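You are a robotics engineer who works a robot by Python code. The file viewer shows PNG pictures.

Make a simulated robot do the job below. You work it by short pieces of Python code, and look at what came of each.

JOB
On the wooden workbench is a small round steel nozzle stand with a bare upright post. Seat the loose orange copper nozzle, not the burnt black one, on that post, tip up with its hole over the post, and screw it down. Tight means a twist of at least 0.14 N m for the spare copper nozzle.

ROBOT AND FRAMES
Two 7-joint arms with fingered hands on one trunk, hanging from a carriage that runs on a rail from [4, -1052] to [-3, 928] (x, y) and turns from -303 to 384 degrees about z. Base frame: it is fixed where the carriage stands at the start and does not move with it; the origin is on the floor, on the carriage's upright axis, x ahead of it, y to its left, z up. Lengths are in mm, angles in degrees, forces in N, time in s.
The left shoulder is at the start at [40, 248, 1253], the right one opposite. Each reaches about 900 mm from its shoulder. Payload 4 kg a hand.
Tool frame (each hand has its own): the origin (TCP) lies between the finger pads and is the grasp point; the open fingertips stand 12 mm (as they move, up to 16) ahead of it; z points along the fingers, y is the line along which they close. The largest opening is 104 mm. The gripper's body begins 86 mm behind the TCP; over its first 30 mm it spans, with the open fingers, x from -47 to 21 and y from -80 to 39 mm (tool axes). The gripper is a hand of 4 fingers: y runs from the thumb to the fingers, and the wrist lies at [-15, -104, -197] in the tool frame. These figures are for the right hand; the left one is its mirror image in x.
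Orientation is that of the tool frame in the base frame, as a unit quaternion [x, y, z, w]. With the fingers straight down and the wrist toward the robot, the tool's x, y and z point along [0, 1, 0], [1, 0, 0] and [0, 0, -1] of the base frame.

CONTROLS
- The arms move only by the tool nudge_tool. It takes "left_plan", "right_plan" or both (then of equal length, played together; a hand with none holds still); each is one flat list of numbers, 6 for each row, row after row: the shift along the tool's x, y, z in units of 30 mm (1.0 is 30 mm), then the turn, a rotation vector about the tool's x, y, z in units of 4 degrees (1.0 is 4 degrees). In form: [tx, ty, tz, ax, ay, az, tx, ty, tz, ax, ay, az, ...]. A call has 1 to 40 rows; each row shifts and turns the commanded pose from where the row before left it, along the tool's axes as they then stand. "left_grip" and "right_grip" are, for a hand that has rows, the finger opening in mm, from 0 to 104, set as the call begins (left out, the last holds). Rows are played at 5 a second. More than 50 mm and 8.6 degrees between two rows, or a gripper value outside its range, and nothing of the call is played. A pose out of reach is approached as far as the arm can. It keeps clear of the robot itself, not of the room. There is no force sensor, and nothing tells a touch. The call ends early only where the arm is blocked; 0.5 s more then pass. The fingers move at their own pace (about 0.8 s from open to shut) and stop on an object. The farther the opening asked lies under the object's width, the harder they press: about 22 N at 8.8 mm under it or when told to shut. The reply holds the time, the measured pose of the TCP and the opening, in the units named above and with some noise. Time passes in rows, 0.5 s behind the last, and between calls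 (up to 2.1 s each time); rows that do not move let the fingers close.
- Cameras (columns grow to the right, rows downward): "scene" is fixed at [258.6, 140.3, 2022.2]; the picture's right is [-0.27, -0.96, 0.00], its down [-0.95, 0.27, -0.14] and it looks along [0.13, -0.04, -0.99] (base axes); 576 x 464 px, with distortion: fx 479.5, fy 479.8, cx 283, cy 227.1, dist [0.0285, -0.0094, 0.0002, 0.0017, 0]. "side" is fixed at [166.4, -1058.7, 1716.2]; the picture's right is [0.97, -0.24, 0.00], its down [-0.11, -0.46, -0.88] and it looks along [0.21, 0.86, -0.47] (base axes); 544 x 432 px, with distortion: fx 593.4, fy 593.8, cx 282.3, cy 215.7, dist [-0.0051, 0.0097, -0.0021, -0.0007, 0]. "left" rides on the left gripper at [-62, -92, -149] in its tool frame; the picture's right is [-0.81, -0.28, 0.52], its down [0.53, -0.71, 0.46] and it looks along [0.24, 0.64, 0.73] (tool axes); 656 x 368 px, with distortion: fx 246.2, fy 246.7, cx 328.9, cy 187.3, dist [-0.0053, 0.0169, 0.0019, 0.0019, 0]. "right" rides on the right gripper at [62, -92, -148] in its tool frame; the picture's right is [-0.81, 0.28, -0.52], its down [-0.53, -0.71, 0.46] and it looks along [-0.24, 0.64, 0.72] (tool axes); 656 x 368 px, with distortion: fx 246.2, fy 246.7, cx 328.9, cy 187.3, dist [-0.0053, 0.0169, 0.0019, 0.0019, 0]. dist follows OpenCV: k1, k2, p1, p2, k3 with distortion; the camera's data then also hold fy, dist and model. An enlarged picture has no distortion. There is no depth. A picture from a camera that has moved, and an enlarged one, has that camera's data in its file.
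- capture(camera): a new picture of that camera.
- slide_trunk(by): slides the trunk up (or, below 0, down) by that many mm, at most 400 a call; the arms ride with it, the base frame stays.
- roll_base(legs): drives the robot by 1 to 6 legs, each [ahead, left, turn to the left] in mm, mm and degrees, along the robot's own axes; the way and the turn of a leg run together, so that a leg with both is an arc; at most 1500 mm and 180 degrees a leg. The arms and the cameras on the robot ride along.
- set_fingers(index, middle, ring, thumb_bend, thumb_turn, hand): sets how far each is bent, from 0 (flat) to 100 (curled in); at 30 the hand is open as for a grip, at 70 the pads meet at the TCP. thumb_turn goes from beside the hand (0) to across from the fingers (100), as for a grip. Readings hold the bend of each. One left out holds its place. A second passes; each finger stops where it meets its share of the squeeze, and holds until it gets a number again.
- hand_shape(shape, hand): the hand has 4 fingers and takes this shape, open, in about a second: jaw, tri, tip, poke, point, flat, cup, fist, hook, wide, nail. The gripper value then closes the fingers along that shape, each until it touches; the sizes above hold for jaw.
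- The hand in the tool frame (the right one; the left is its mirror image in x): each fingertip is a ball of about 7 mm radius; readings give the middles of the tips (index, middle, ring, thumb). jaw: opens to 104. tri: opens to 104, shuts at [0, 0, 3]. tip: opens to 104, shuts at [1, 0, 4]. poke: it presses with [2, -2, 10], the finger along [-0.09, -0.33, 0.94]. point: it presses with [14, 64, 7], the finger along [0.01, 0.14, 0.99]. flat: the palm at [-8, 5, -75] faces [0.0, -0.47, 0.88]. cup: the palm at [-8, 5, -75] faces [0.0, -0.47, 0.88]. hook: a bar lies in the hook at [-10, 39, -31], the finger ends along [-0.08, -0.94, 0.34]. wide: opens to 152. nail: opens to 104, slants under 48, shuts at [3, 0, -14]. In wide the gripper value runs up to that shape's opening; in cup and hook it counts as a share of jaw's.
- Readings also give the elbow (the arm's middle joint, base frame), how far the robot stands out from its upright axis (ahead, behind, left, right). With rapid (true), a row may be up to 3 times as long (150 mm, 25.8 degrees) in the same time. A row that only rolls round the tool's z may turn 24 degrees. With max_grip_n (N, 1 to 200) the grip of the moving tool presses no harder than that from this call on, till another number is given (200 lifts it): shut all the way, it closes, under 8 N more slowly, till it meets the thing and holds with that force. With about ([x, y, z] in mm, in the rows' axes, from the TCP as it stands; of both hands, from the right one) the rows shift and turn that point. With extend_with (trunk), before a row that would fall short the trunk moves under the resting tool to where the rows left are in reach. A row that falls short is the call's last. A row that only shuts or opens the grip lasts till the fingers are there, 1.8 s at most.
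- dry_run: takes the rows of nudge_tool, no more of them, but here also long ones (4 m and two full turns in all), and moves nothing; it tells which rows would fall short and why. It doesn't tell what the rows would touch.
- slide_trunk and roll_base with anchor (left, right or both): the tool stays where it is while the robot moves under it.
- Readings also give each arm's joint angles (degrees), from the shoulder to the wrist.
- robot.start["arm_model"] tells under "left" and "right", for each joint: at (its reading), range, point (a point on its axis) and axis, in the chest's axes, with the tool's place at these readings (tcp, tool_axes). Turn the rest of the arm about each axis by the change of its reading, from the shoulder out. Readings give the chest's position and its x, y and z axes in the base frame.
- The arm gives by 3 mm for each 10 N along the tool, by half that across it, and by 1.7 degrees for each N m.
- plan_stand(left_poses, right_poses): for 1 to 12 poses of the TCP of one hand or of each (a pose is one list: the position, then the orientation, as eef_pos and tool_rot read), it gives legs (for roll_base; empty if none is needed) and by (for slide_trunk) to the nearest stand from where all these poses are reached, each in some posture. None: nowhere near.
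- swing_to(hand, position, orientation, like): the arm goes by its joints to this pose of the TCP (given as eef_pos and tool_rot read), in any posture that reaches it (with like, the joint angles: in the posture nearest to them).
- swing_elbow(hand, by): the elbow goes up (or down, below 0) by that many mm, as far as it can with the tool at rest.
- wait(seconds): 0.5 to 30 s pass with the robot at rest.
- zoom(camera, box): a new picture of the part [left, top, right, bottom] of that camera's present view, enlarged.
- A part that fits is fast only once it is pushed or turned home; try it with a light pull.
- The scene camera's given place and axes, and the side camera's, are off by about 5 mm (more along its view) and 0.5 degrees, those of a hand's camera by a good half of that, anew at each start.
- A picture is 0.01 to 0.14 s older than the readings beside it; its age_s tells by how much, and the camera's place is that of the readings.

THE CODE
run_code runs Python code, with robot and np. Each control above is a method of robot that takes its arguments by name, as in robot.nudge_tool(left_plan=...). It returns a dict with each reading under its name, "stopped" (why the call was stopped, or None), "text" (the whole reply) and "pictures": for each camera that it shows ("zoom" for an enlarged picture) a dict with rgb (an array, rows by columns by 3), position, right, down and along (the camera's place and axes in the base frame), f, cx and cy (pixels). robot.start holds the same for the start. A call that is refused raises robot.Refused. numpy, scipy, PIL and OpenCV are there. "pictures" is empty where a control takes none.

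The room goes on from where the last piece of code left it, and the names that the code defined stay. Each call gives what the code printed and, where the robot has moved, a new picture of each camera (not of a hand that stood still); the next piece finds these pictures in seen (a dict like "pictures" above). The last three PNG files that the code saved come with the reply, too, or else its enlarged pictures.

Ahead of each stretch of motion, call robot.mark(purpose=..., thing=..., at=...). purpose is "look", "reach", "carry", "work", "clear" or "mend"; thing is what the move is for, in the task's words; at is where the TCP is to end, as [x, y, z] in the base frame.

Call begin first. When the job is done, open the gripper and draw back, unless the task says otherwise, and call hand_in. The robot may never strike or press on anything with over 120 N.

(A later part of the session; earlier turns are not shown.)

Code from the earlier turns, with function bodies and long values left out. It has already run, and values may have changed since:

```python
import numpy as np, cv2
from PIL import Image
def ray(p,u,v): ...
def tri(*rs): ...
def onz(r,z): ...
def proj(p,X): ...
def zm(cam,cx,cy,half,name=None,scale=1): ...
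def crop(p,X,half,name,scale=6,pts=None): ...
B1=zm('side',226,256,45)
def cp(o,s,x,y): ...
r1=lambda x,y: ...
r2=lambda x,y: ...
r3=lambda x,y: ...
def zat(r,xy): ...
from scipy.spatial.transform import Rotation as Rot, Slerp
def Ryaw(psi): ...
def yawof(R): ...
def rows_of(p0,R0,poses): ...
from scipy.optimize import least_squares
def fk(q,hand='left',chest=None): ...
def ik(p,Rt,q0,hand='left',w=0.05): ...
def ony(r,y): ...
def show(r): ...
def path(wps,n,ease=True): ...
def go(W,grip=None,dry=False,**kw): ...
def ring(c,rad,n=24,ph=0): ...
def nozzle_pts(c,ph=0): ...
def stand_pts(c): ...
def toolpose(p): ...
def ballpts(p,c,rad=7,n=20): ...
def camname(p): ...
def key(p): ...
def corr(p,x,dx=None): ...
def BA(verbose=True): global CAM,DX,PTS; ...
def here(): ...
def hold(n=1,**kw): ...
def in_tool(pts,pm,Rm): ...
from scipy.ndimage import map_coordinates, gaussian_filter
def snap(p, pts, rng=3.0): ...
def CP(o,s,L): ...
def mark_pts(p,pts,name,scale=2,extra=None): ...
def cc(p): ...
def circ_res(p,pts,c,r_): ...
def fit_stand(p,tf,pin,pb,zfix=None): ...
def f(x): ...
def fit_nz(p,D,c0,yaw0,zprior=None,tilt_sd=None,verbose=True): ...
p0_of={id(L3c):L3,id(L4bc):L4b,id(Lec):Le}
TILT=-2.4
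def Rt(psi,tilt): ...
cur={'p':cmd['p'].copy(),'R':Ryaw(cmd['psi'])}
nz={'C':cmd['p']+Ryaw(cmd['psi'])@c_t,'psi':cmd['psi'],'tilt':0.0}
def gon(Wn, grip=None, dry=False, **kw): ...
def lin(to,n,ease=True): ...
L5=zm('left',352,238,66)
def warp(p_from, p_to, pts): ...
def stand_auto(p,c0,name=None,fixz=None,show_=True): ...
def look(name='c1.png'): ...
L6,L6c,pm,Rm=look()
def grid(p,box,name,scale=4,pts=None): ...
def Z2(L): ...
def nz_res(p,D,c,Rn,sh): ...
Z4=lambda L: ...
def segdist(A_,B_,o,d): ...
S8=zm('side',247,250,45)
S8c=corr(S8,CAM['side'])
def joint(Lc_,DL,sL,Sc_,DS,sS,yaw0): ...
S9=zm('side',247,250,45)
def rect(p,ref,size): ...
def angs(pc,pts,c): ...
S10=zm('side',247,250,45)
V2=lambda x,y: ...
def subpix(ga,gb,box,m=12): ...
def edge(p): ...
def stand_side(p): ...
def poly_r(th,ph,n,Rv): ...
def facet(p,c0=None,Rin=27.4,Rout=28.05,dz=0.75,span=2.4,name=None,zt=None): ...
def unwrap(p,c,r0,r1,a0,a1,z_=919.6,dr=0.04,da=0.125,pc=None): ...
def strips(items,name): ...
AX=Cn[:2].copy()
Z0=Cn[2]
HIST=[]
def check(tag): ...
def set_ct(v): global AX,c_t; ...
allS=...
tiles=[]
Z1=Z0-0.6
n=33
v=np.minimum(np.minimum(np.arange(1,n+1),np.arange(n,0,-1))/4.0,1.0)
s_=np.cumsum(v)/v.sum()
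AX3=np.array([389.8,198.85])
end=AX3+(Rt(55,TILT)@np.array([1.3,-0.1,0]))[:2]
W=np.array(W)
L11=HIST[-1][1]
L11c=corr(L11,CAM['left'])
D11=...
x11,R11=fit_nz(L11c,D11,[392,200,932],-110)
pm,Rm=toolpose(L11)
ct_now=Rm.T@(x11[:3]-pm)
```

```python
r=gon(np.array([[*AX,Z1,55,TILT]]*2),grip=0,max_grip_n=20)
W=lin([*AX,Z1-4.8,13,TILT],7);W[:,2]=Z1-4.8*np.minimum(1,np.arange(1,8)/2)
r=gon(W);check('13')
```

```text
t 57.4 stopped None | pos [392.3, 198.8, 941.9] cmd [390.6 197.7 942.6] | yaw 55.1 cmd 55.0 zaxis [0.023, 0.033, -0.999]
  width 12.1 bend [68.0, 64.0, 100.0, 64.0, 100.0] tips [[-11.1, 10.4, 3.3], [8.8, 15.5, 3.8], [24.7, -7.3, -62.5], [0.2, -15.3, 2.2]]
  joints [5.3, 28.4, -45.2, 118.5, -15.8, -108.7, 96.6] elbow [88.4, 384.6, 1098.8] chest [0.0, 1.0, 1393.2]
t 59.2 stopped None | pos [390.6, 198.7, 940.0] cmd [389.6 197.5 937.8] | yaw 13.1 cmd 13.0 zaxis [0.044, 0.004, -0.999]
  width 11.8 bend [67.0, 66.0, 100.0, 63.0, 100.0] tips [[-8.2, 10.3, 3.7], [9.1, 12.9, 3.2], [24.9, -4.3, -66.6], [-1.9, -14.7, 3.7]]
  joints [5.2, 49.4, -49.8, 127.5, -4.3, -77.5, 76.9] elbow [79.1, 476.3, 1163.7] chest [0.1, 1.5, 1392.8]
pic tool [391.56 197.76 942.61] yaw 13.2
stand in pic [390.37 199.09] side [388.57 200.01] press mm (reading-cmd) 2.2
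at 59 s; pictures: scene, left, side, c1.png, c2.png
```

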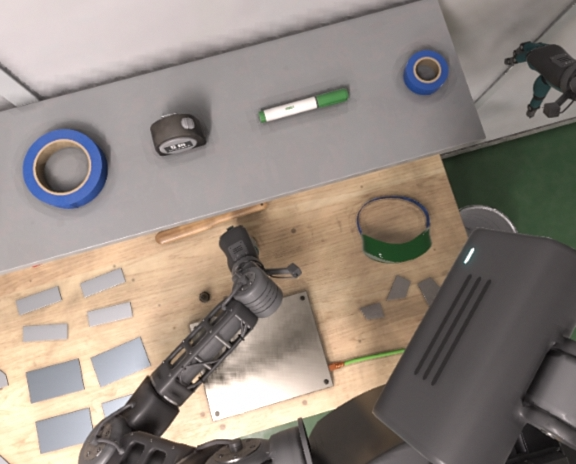

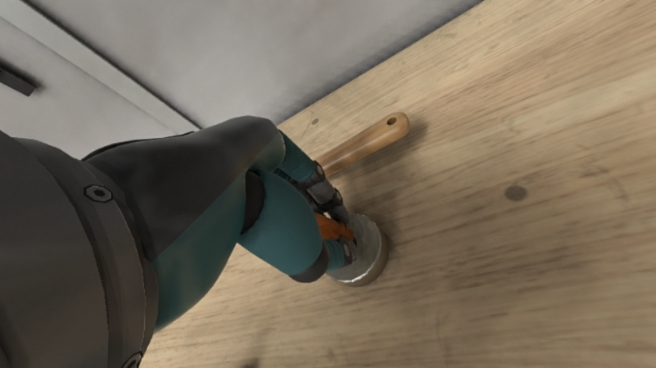

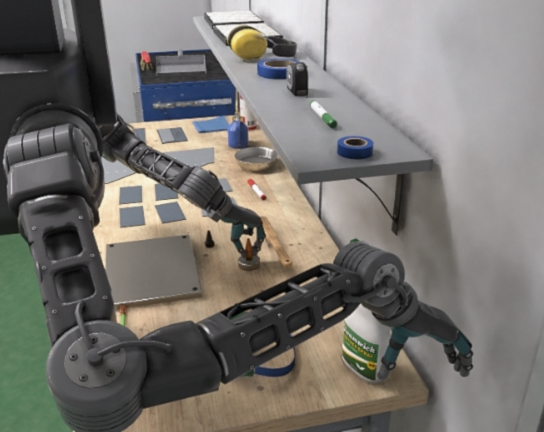

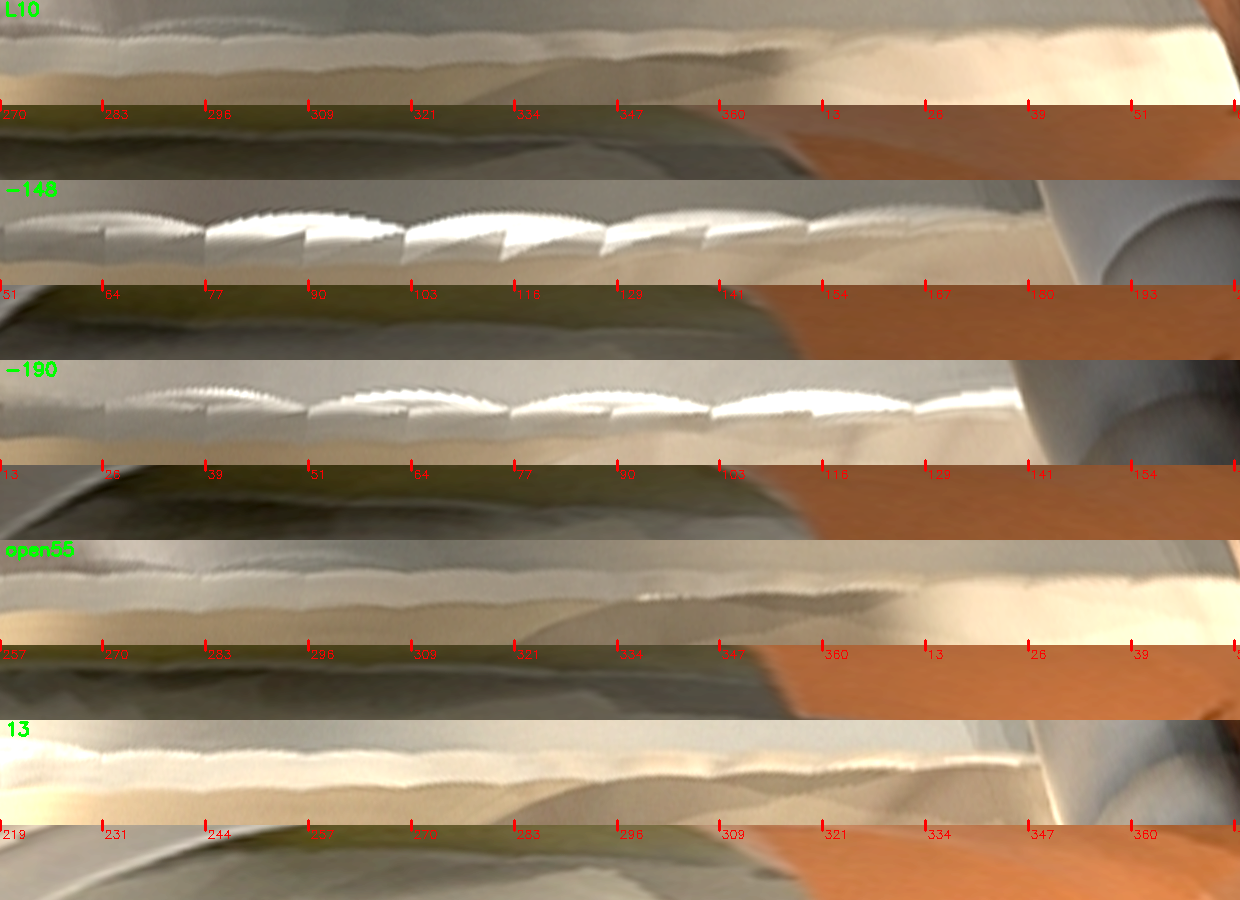

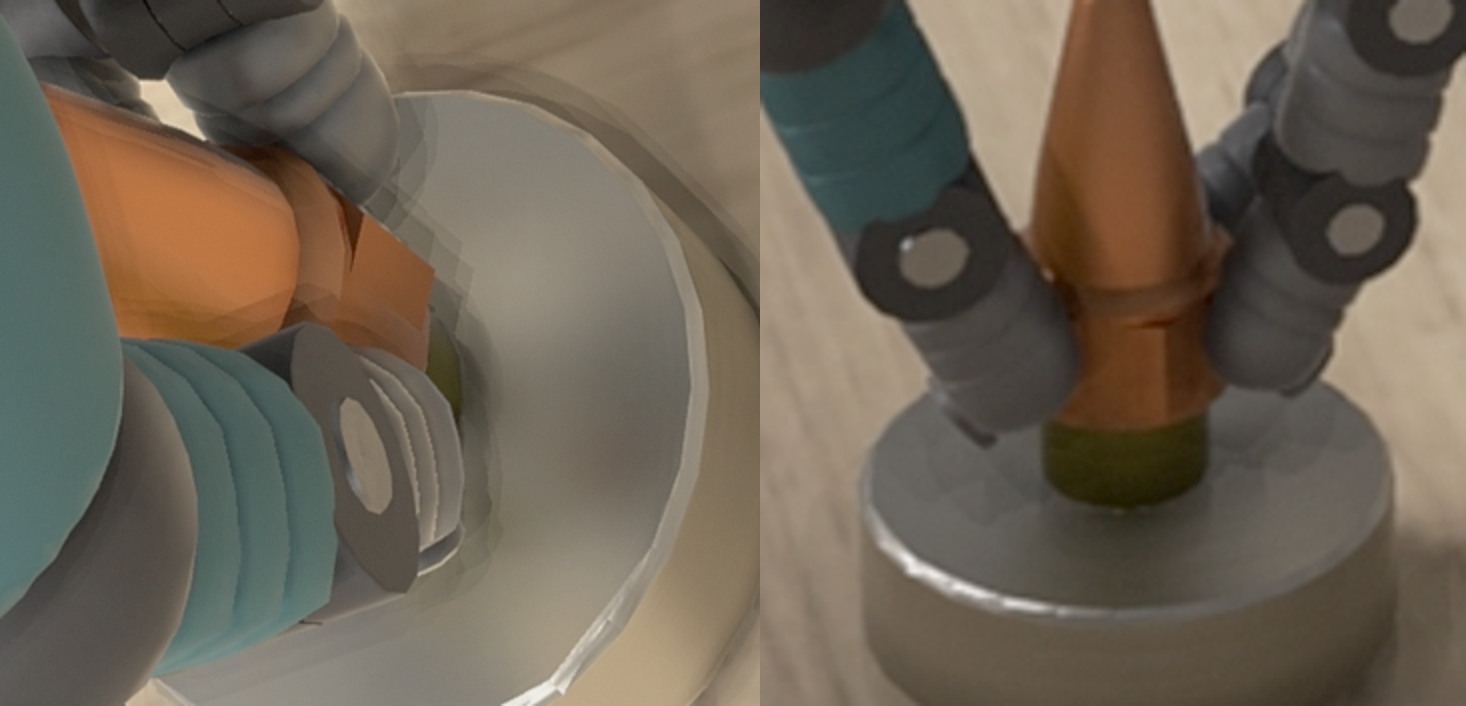

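```python
Zc=lambda x,y: cp((120,20),2,x,y)
def hexyaw(i,top,bot):
    tag,p,x=HIST[i][:3];pc=corr(p,CAM['left']);pm,Rm=toolpose(p)
    X=np.array([onz(ray(pc,*Zc(*top)),931.0+12.41),onz(ray(pc,*Zc(*bot)),931.0+1.72)])[:,:2]-x[:2]
    an=np.degrees(np.arctan2(X[:,1],X[:,0]));ps=yawof(Rm)
    print(tag,'corner angle',an,'radius',np.linalg.norm(X,axis=1),'relative to hand',(an-ps+90+180)%360-180)
for i,t,b_ in ((0,(358,190),(432,246)),(1,(355,196),(429,254)),(2,(352,204),(426,262)),(3,(345,204),(419,262)),(4,(345,217),(417,273)),(5,(335,210),(409,267)),(6,(377,227),(448,281)),(7,(362,208),(435,270))): hexyaw(i,t,b_)
def brushed(i):
    tag,p,x=HIST[i][:3];pc=corr(p,CAM['left']);g_=np.arange(-28,28,.12);X,Y=np.meshgrid(g_,g_[::-1])
    q=proj(pc,np.stack([x[0]+X,x[1]+Y,919.6+0*X],-1).reshape(-1,3)).reshape(*X.shape,2).astype(np.float32)
    im=cv2.remap(np.log(p['rgb'].astype(np.float32).mean(2)+5),q[...,0],q[...,1],cv2.INTER_CUBIC);hp=cv2.GaussianBlur(im,(0,0),1)-cv2.GaussianBlur(im,(0,0),4)
    o=np.clip(128+hp*7000,0,255).astype(np.uint8);cv2.putText(o,tag,(10,25),0,.9,255,2);return o
Image.fromarray(np.vstack([np.hstack([brushed(i) for i in (0,4,5)]),np.hstack([brushed(i) for i in (1,6,7)])])).save('c1.png')
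```

```text
20 corner angle [-67.14 -68.32] radius [12.85 13.15] relative to hand [2.44 1.27]
-22 corner angle [-110.23 -112.15] radius [12.69 12.92] relative to hand [ 1.67 -0.26]
-64 corner angle [-154.71 -156.71] radius [12.77 12.96] relative to hand [-0.86 -2.86]
-106 corner angle [160.33 158.77] radius [13.38 13.57] relative to hand [-3.93 -5.49]
-148 corner angle [111.79 110.72] radius [13.4  13.48] relative to hand [-10.32 -11.38]
-190 corner angle [73.85 72.24] radius [13.25 13.45] relative to hand [-6.26 -7.87]
open55 corner angle [-46.72 -47.69] radius [12.57 12.82] relative to hand [-11.98 -12.95]
13 corner angle [-76.11 -79.26] radius [13.09 13.23] relative to hand [ 0.68 -2.47]
at 59 s; pictures: c1.png
```

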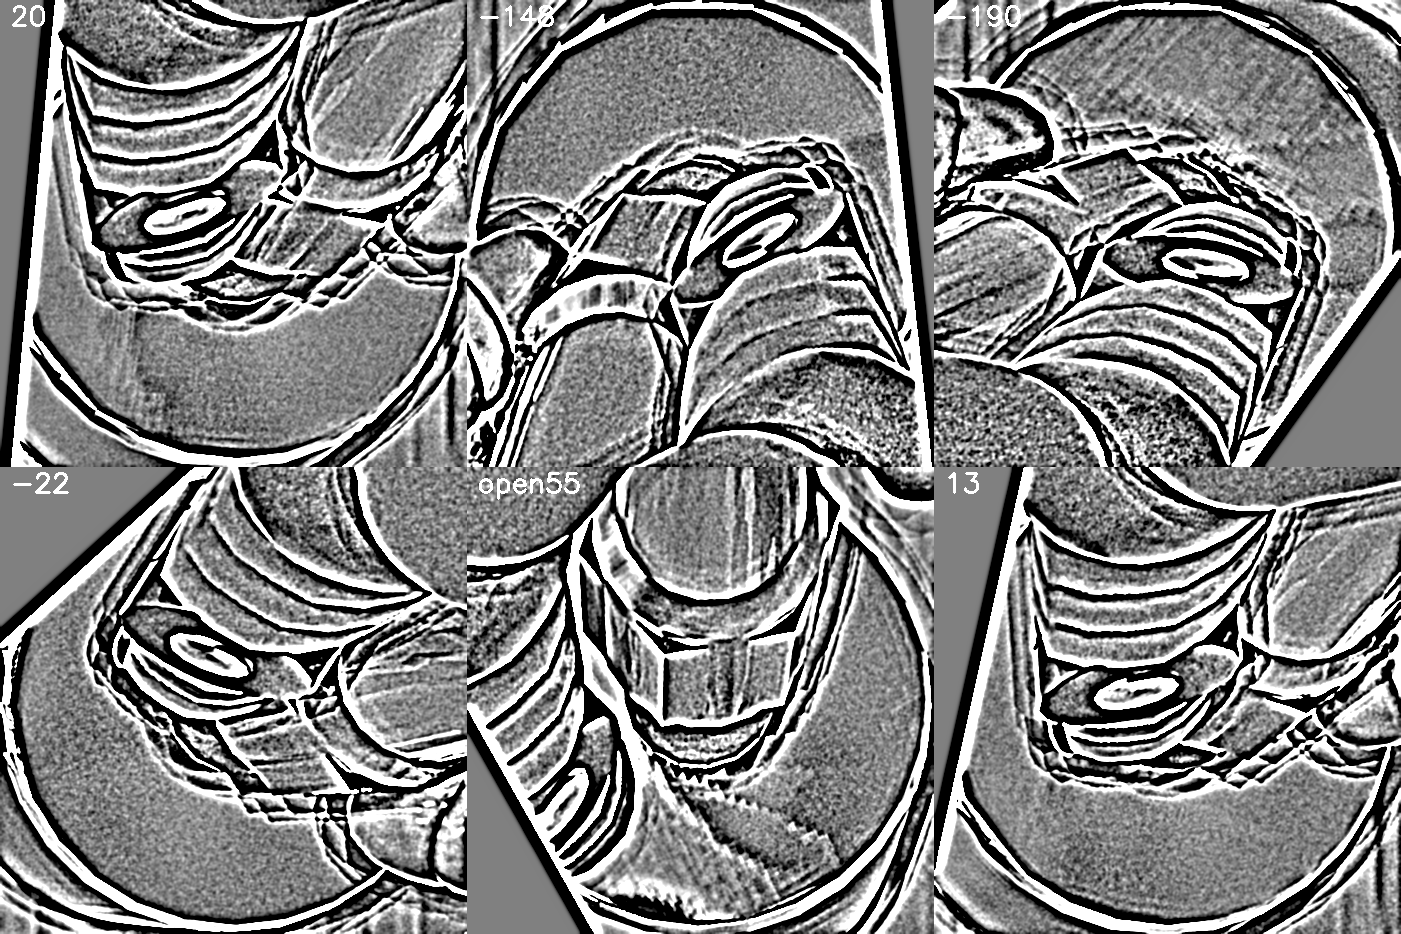

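```python
FR=[]
def frame():
    p=robot.zoom(camera='left',box=[360,60,656,368])['pictures']['zoom'];FR.append((p,nz['psi'],cur['p'].copy(),cur['R'].copy()));return p
def relpose(pa,pb):
    # motion of the hand from picture a to b, by points of the bench top
    A_,B_=corr(pa,CAM['left']),corr(pb,CAM['left'])
    cl=cv2.createCLAHE(4,(4,4));ga=cl.apply(cv2.cvtColor(pa['rgb'],cv2.COLOR_RGB2GRAY));gb=cl.apply(cv2.cvtColor(pb['rgb'],cv2.COLOR_RGB2GRAY))
    H,W_=ga.shape;U,V_=np.meshgrid(np.arange(W_),np.arange(H))
    d=A_['along']+((U-A_['cx'])/A_['f'])[...,None]*A_['right']+((V_-A_['cy'])/A_['f'])[...,None]*A_['down']
    X=A_['position']+d*((902.3-A_['position'][2])/d[...,2])[...,None]
    q=proj(B_,X.reshape(-1,3)).reshape(H,W_,2).astype(np.float32)
    hp=lambda g_:(cv2.GaussianBlur(g_.astype(np.float32),(0,0),1)-cv2.GaussianBlur(g_.astype(np.float32),(0,0),6))
    fa=hp(ga);fb=cv2.remap(hp(gb),q[...,0],q[...,1],cv2.INTER_CUBIC)
    P3=[];P2=[];h=16
    for y in range(30,H-30,14):
        for x in range(30,W_-30,14):
            Xw=X[y,x]
            if np.linalg.norm(Xw[:2]-[390,200])<50 or Xw[0]>440 and Xw[0]<520 and Xw[1]>100 or Xw[0]>620 or (Xw[0]<265 and Xw[1]>70) or d[y,x,2]>-.3: continue
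            if not(25<q[y,x,0]<W_-25 and 25<q[y,x,1]<H-25): continue
            M=cv2.matchTemplate(fb[y-h-8:y+h+8,x-h-8:x+h+8],fa[y-h:y+h,x-h:x+h],cv2.TM_CCOEFF_NORMED);_,mx,_,(j,i)=cv2.minMaxLoc(M)
            if mx<.75 or not(0<i<16 and 0<j<16): continue
            f=lambda a,b,c:(a-c)/(2*(a-2*b+c));dx,dy=j-8+f(*M[i,j-1:j+2]),i-8+f(*M[i-1:i+2,j])
            P3.append(Xw);P2.append([map_coordinates(q[...,k],[[y+dy],[x+dx]],order=1)[0] for k in (0,1)])
    P3,P2=np.array(P3),np.array(P2)
    s=least_squares(lambda x:(proj(corr(pb,CAM['left'],x),P3)-P2).ravel(),np.zeros(6),loss='soft_l1',f_scale=.3)
    tb,Rb=toolpose(pb);ta,Ra=toolpose(pa);Rb=Rot.from_rotvec(np.radians(s.x[3:])).as_matrix()@Rb
    return np.degrees(Rot.from_matrix(Rb@Ra.T).as_rotvec()),tb+s.x[:3]-ta,len(P3),np.median(np.abs(s.fun))
def give(i=-2,j=-1):
    rv,dt,n,e=relpose(FR[i][0],FR[j][0]);print('hand turned',np.round(rv,3).tolist(),'commanded %.2f'%(FR[j][1]-FR[i][1]),'lag %.3f deg'%(rv[2]-(FR[j][1]-FR[i][1])),'| moved',dt,'commanded',FR[j][2]-FR[i][2],'n',n,'err %.2f'%e)
frame()
W=lin([*AX,Z1-6.5,0,TILT],4);W[:,2]=Z1-4.8-1.7*np.minimum(1,np.arange(1,5)/2)
r=gon(W);check('0');frame();give()
```

```text
t 60.4 stopped None | pos [392.0, 197.3, 941.2] cmd [389.3 197.5 936.1] | yaw 0.3 cmd 0.0 zaxis [0.047, -0.001, -0.999]
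  width 12.0 bend [67.0, 66.0, 100.0, 64.0, 100.0] tips [[-8.2, 10.3, 3.7], [9.1, 12.9, 3.2], [24.9, -4.3, -66.6], [-1.9, -14.7, 3.7]]
  joints [6.2, 55.1, -50.6, 128.0, 0.4, -66.5, 68.9] elbow [82.3, 499.9, 1191.4] chest [0.2, 1.2, 1392.8]
pic tool [392.47 197.59 942.75] yaw 0.4
stand in pic [391.95 199.47] side [389.54 200.19] press mm (reading-cmd) 5.1
hand turned [0.308, -0.068, -12.779] commanded -13.00 lag 0.221 deg | moved [ 0.89 -0.57  0.01] commanded [-0.31  0.09 -1.7 ] n 488 err 0.11
at 60 s; pictures: scene, left, side, c1.png, c2.png
```

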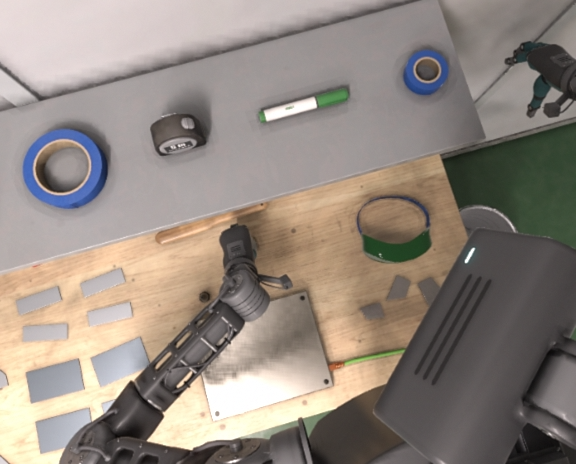

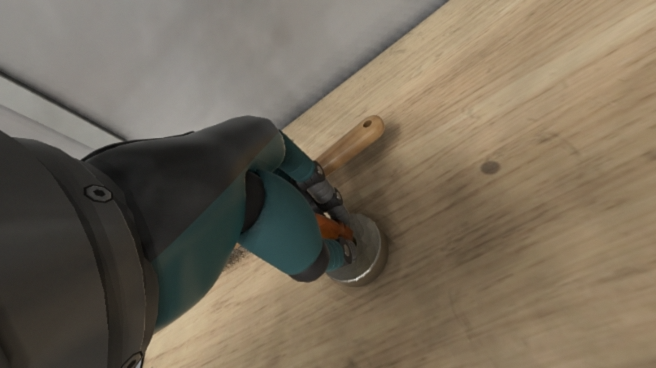

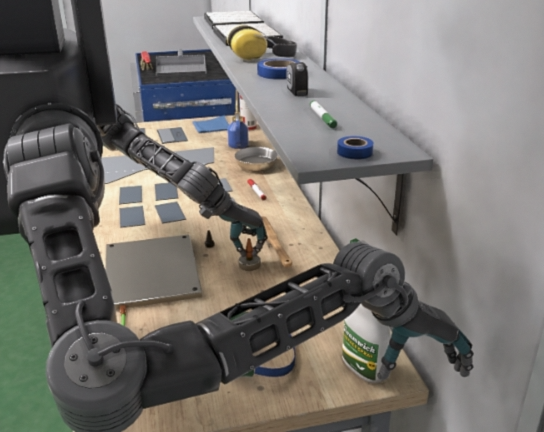

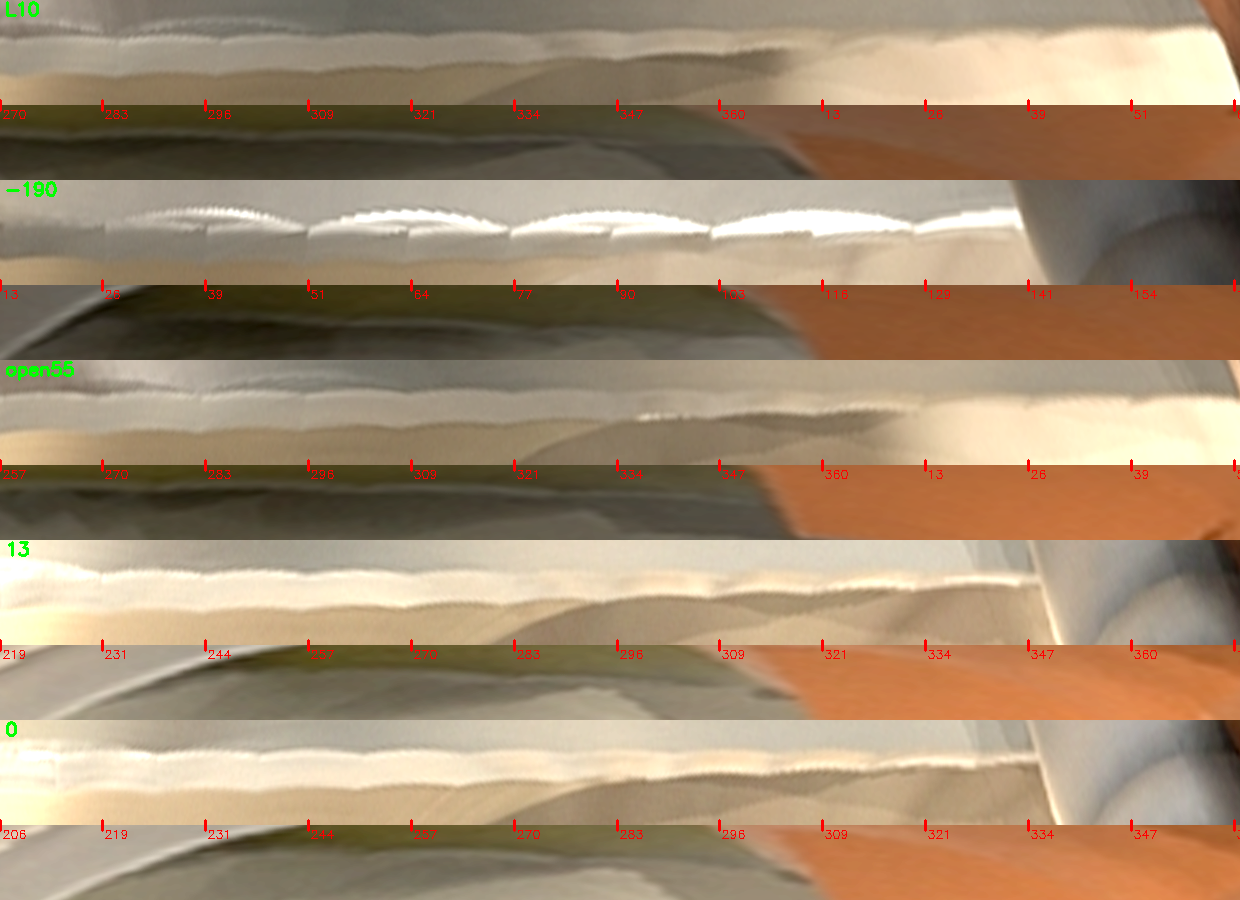

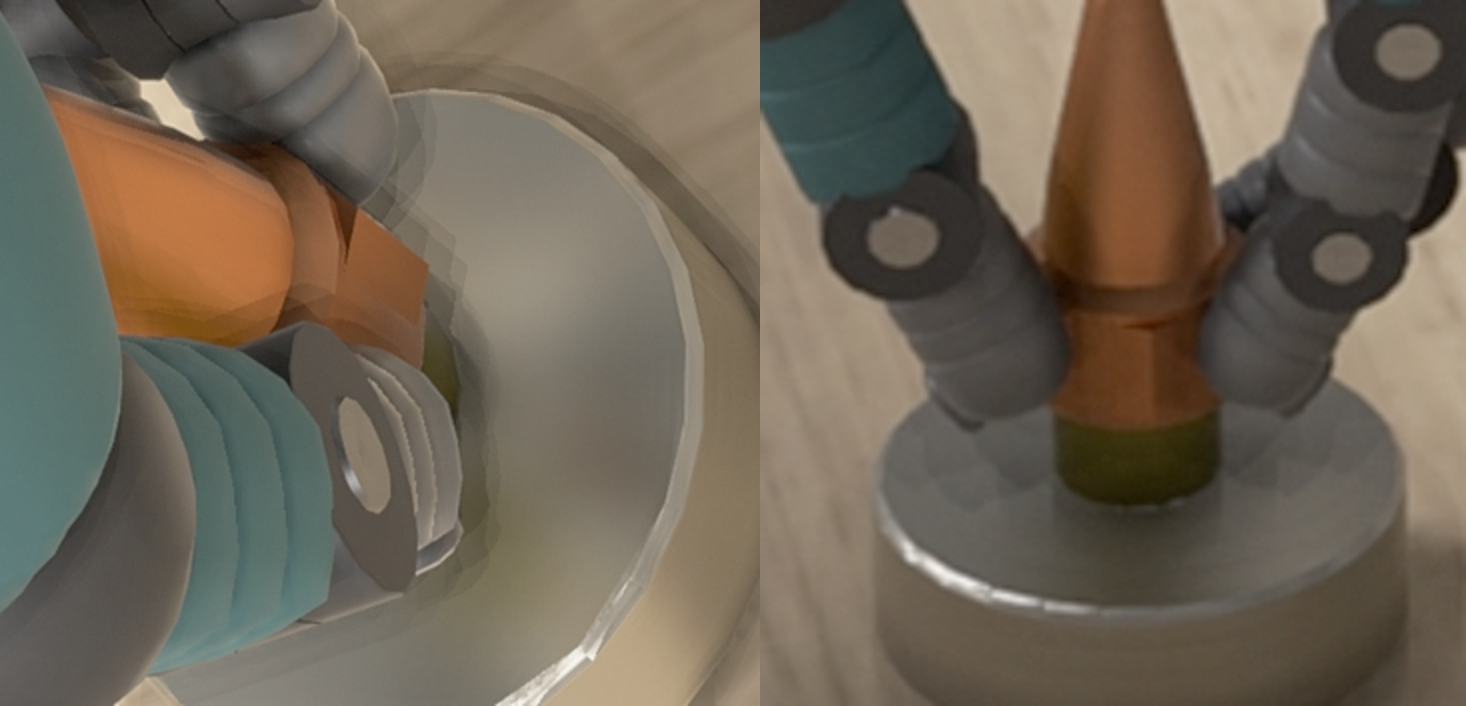

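```python
rv,dt,n,e=relpose(L5,L6);print('press only',np.round(rv,3),dt,n,e)
for a_,b_ in zip(HIST[:-1],HIST[1:]):
    try:
        rv,dt,n,e=relpose(a_[1],b_[1]);dc=b_[6]-a_[6];print(a_[0],b_[0],np.round(rv[:2],2),'lag %.2f'%((rv[2]-dc+180)%360-180),n,'%.2f'%e)
    except Exception as ex: print(a_[0],b_[0],'no fit')
for h in HIST: print(h[0],'pic yaw - cmd %.2f'%((yawof(toolpose(h[1])[1])-h[6]+180)%360-180),'reading - cmd %.2f'%((yawof(Rot.from_quat(h[4]['left_tool_rot']).as_matrix())-h[6]+180)%360-180))
def topview(i,s1=2.5,s2=9,gain=6000):
    tag,p,x=HIST[i][:3];pc=corr(p,CAM['left']);g_=np.arange(-28,28,.12);X,Y=np.meshgrid(g_,g_[::-1])
    q=proj(pc,np.stack([x[0]+X,x[1]+Y,919.6+0*X],-1).reshape(-1,3)).reshape(*X.shape,2).astype(np.float32)
    im=cv2.remap(np.log(p['rgb'].astype(np.float32).mean(2)+5),q[...,0],q[...,1],cv2.INTER_CUBIC)
    m=((np.hypot(X,Y)<26.0)&(np.hypot(X,Y)>11)).astype(np.float32);nb=lambda s:cv2.GaussianBlur(im*m,(0,0),s)/(cv2.GaussianBlur(m,(0,0),s)+1e-6)
    o=np.clip(128+(nb(s1)-nb(s2))*gain*m,0,255).astype(np.uint8);cv2.putText(o,tag,(10,25),0,.9,255,2);return o
Image.fromarray(np.vstack([np.hstack([topview(i) for i in (0,1,6)]),np.hstack([topview(i) for i in (7,8,2)])])).save('c1.png')
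def sidewrap(p):
    c=stand_side(p);an=np.radians(np.arange(190,330,.15));zs=np.arange(921,901,-.12);A_,Z_=np.meshgrid(an,zs)
    q=proj(corr(p,CAM['side']),np.stack([c[0]+28*np.cos(A_),c[1]+28*np.sin(A_),Z_],-1).reshape(-1,3)).reshape(*A_.shape,2).astype(np.float32)
    im=cv2.remap(np.log(p['rgb'].astype(np.float32).mean(2)+5),q[...,0],q[...,1],cv2.INTER_CUBIC)
    return np.clip(128+(cv2.GaussianBlur(im,(0,0),3)-cv2.GaussianBlur(im,(0,0),sigmaX=30,sigmaY=3))*2500,0,255).astype(np.uint8)
Image.fromarray(np.vstack([sidewrap(p) for p in (B1,HIST[0][3],HIST[1][3],HIST[6][3],HIST[7][3],HIST[8][3])])).save('c2.png')
```

```text
press only [2.36 3.05 0.9 ] [ 4.12 -2.92 -1.22] 89 1.00766864410555
20 -22 no fit
-22 -64 no fit
-64 -106 no fit
-106 -148 no fit
-148 -190 [0.08 0.29] lag 0.05 1 0.00
-190 open55 no fit
open55 13 no fit
13 0 [-0.44 -5.02] lag -0.39 8 0.14
20 pic yaw - cmd 0.42 reading - cmd 0.20
-22 pic yaw - cmd 0.10 reading - cmd -0.02
-64 pic yaw - cmd 0.15 reading - cmd 0.01
-106 pic yaw - cmd 0.26 reading - cmd 0.13
-148 pic yaw - cmd 0.11 reading - cmd -0.05
-190 pic yaw - cmd 0.11 reading - cmd 0.02
open55 pic yaw - cmd 0.26 reading - cmd 0.20
13 pic yaw - cmd 0.21 reading - cmd 0.08
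0 pic yaw - cmd 0.43 reading - cmd 0.33
at 60 s; pictures: c1.png, c2.png
```

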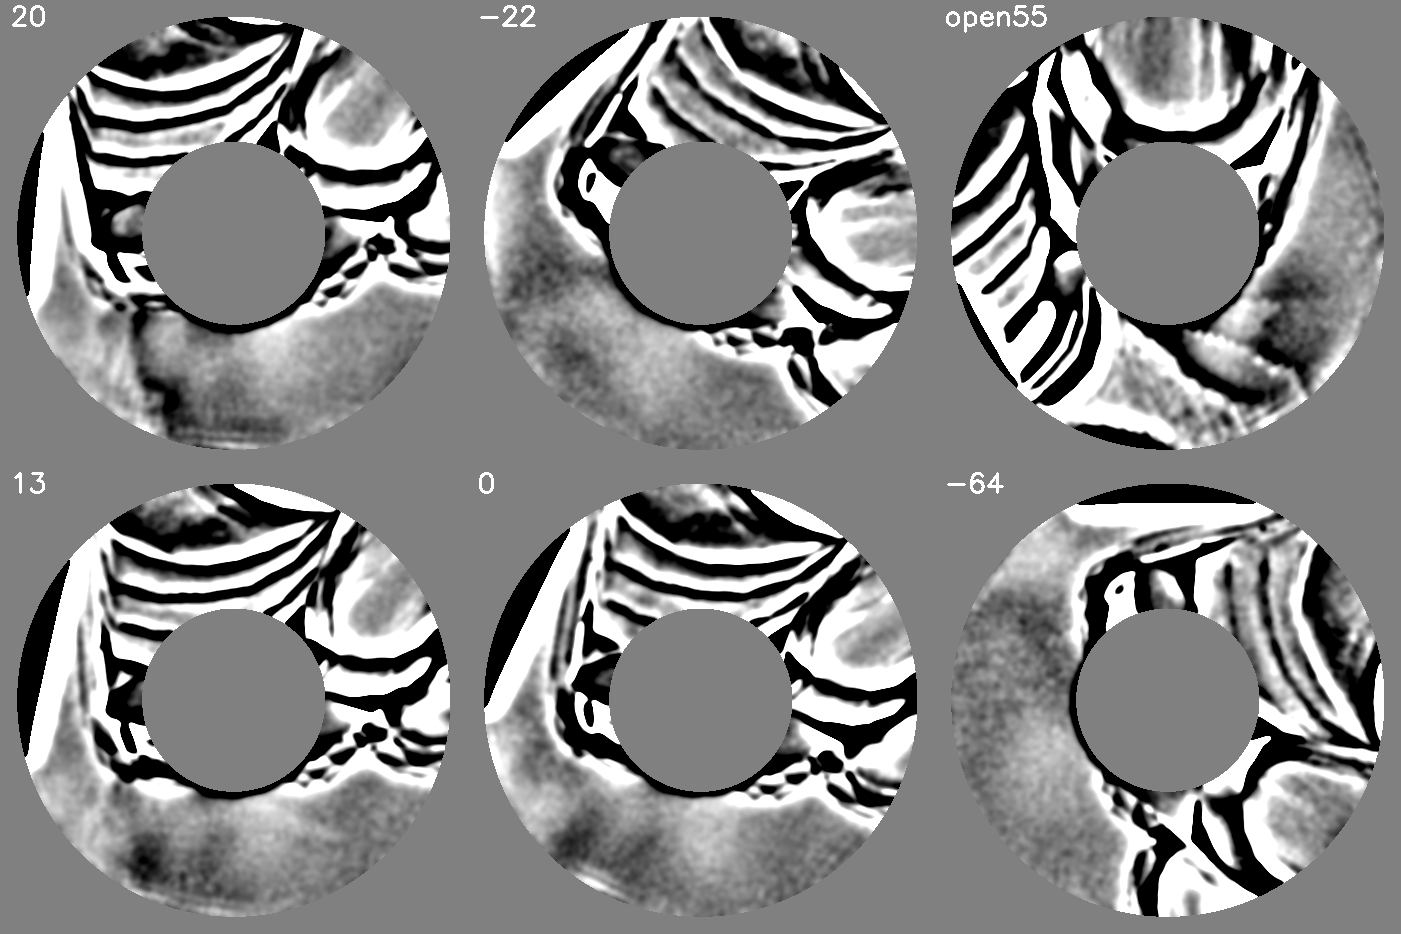

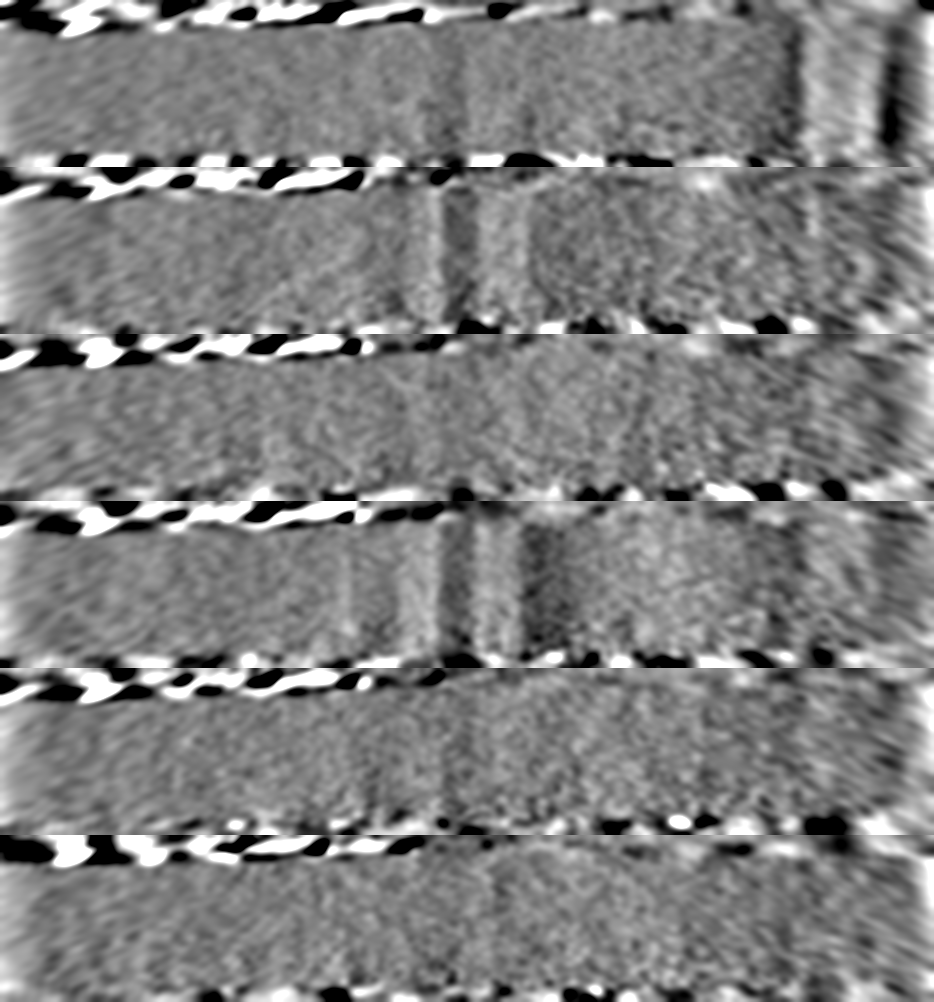

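```python
robot.mark(purpose='work',thing='orange copper nozzle',at=[390,197.5,940])
W=np.array([[*AX,Z1-9,0,TILT],[*AX,Z1-11,-0.5,TILT],[*AX,Z1-11,-3.5,TILT],[*AX,Z1-11,-7,TILT],[*AX,Z1-11,-10,TILT]])
r=gon(W,grip=0,max_grip_n=25);frame();check('-10');give()
```

```text
t 61.7 stopped None | pos [391.8, 199.4, 940.3] cmd [389.  197.7 931.6] | yaw -9.7 cmd -10.0 zaxis [0.047, -0.01, -0.999]
  width 11.9 bend [67.0, 67.0, 100.0, 64.0, 99.0] tips [[-9.0, 11.4, 3.7], [8.5, 12.1, 3.3], [24.9, -4.3, -66.6], [-5.5, -15.3, 3.0]]
  joints [7.8, 59.1, -51.6, 127.4, 5.5, -57.6, 61.5] elbow [84.9, 514.2, 1208.6] chest [0.3, 0.5, 1391.8]
pic tool [392.65 199.11 941.61] yaw -9.4
stand in pic [391.29 199.71] side [389.65 200.27] press mm (reading-cmd) 8.7
hand turned [0.052, 0.027, -9.762] commanded -10.00 lag 0.238 deg | moved [ 0.81  1.26 -1.08] commanded [-0.22  0.11 -4.5 ] n 509 err 0.25
at 62 s; pictures: scene, left, side, c1.png, c2.png
```

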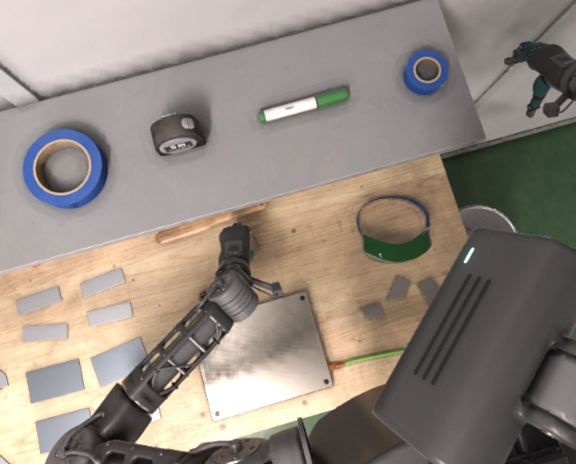

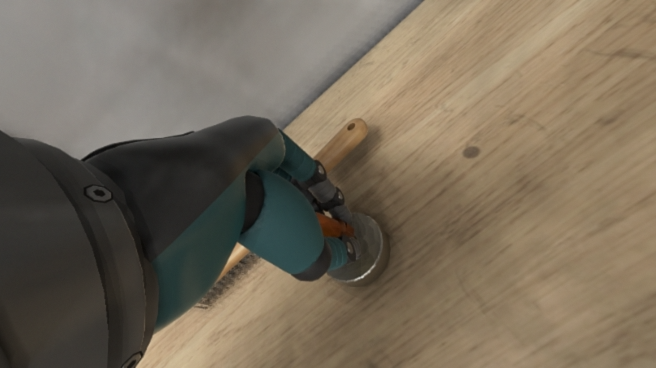

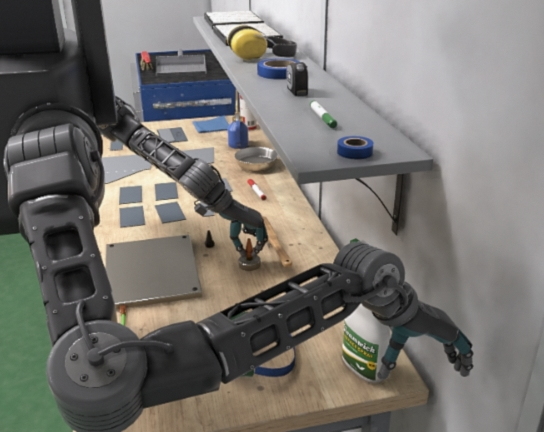

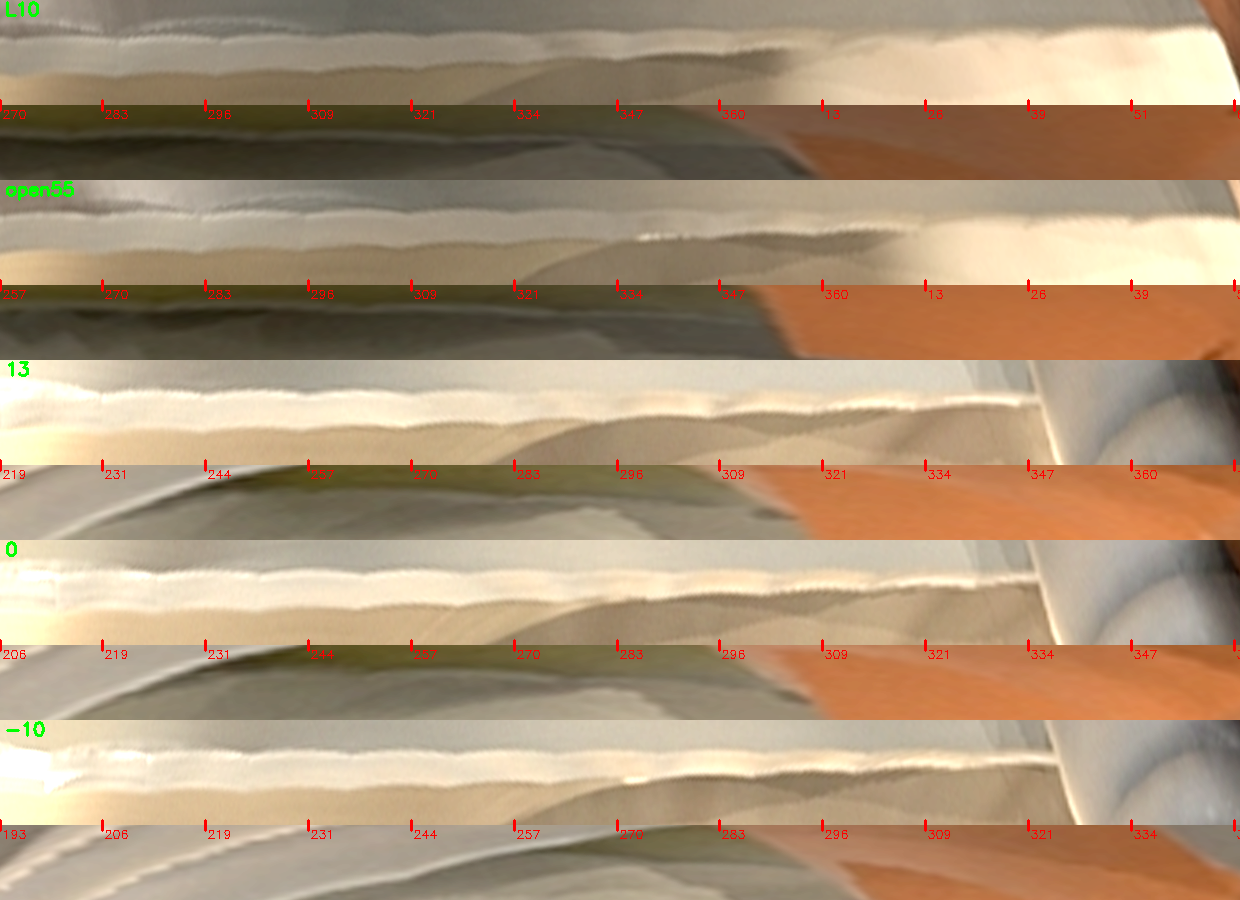

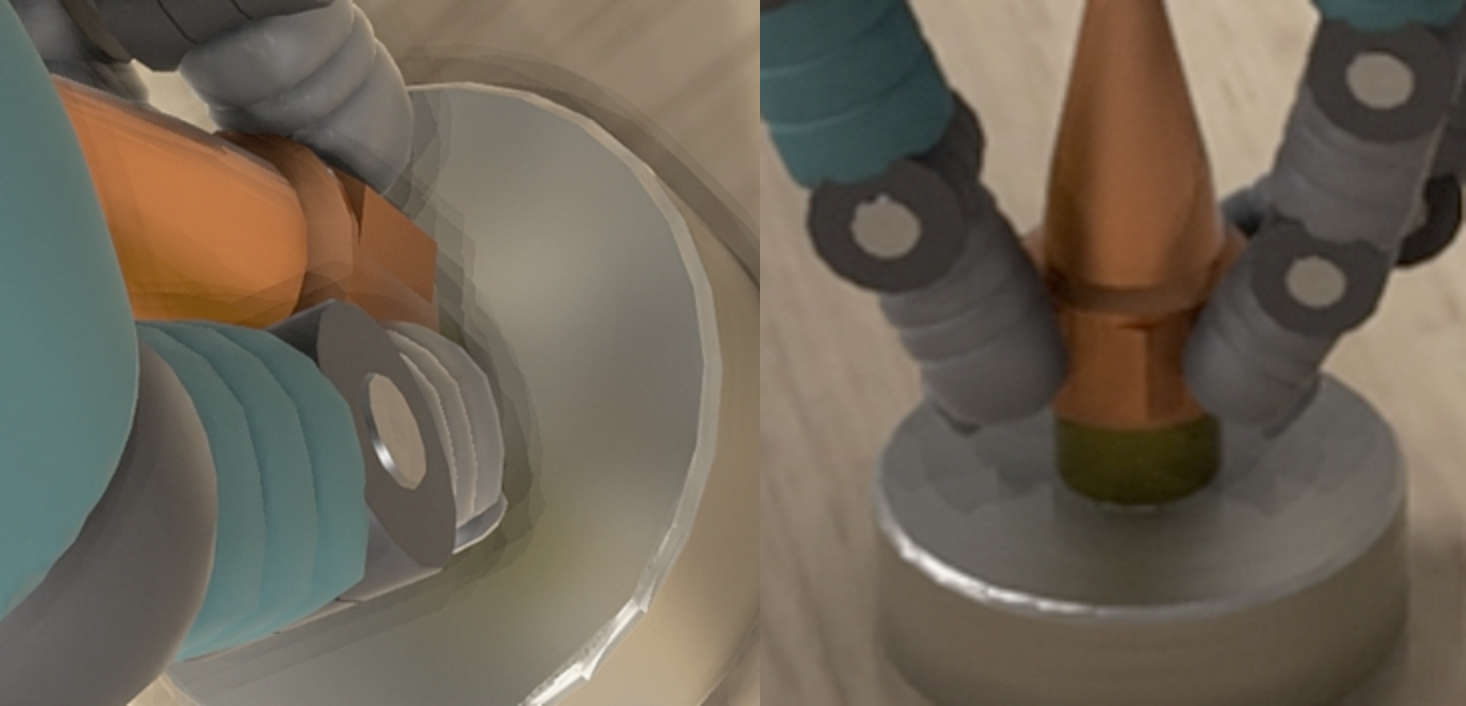

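```python
frame();give()
robot.mark(purpose='work',thing='orange copper nozzle',at=[389.5,197.7,943.5])
W=np.array([[*AX,Z1+z_,-10,TILT] for z_ in (-8.5,-5.5,-2.5,-0.5,1.2)])
r=gon(W);frame();check('pull');give()
```

```text
hand turned [-0.008, -0.0, 0.003] commanded 0.00 lag 0.003 deg | moved [ 0.02  0.01 -0.02] commanded [0. 0. 0.] n 643 err 0.03
t 63.1 stopped None | pos [388.6, 198.9, 942.7] cmd [389.  197.7 943.8] | yaw -9.9 cmd -10.0 zaxis [0.036, -0.009, -0.999]
  width 10.3 bend [67.0, 66.0, 100.0, 64.0, 100.0] tips [[-9.5, 9.6, 4.1], [9.0, 11.9, 4.1], [24.9, -4.3, -66.6], [-4.4, -15.4, 2.8]]
  joints [7.9, 59.6, -51.4, 128.1, 6.5, -58.2, 60.9] elbow [84.3, 518.0, 1212.4] chest [-0.7, -0.6, 1392.2]
pic tool [388.76 198.11 944.77] yaw -9.7
stand in pic [389.17 199.31] side [386.54 201.88] press mm (reading-cmd) -1.1
hand turned [0.096, 0.411, -0.427] commanded 0.00 lag -0.427 deg | moved [-4.1  -0.84  2.33] commanded [ 0.   0.  12.2] n 641 err 0.30
at 63 s; pictures: scene, left, side, c1.png, c2.png
```

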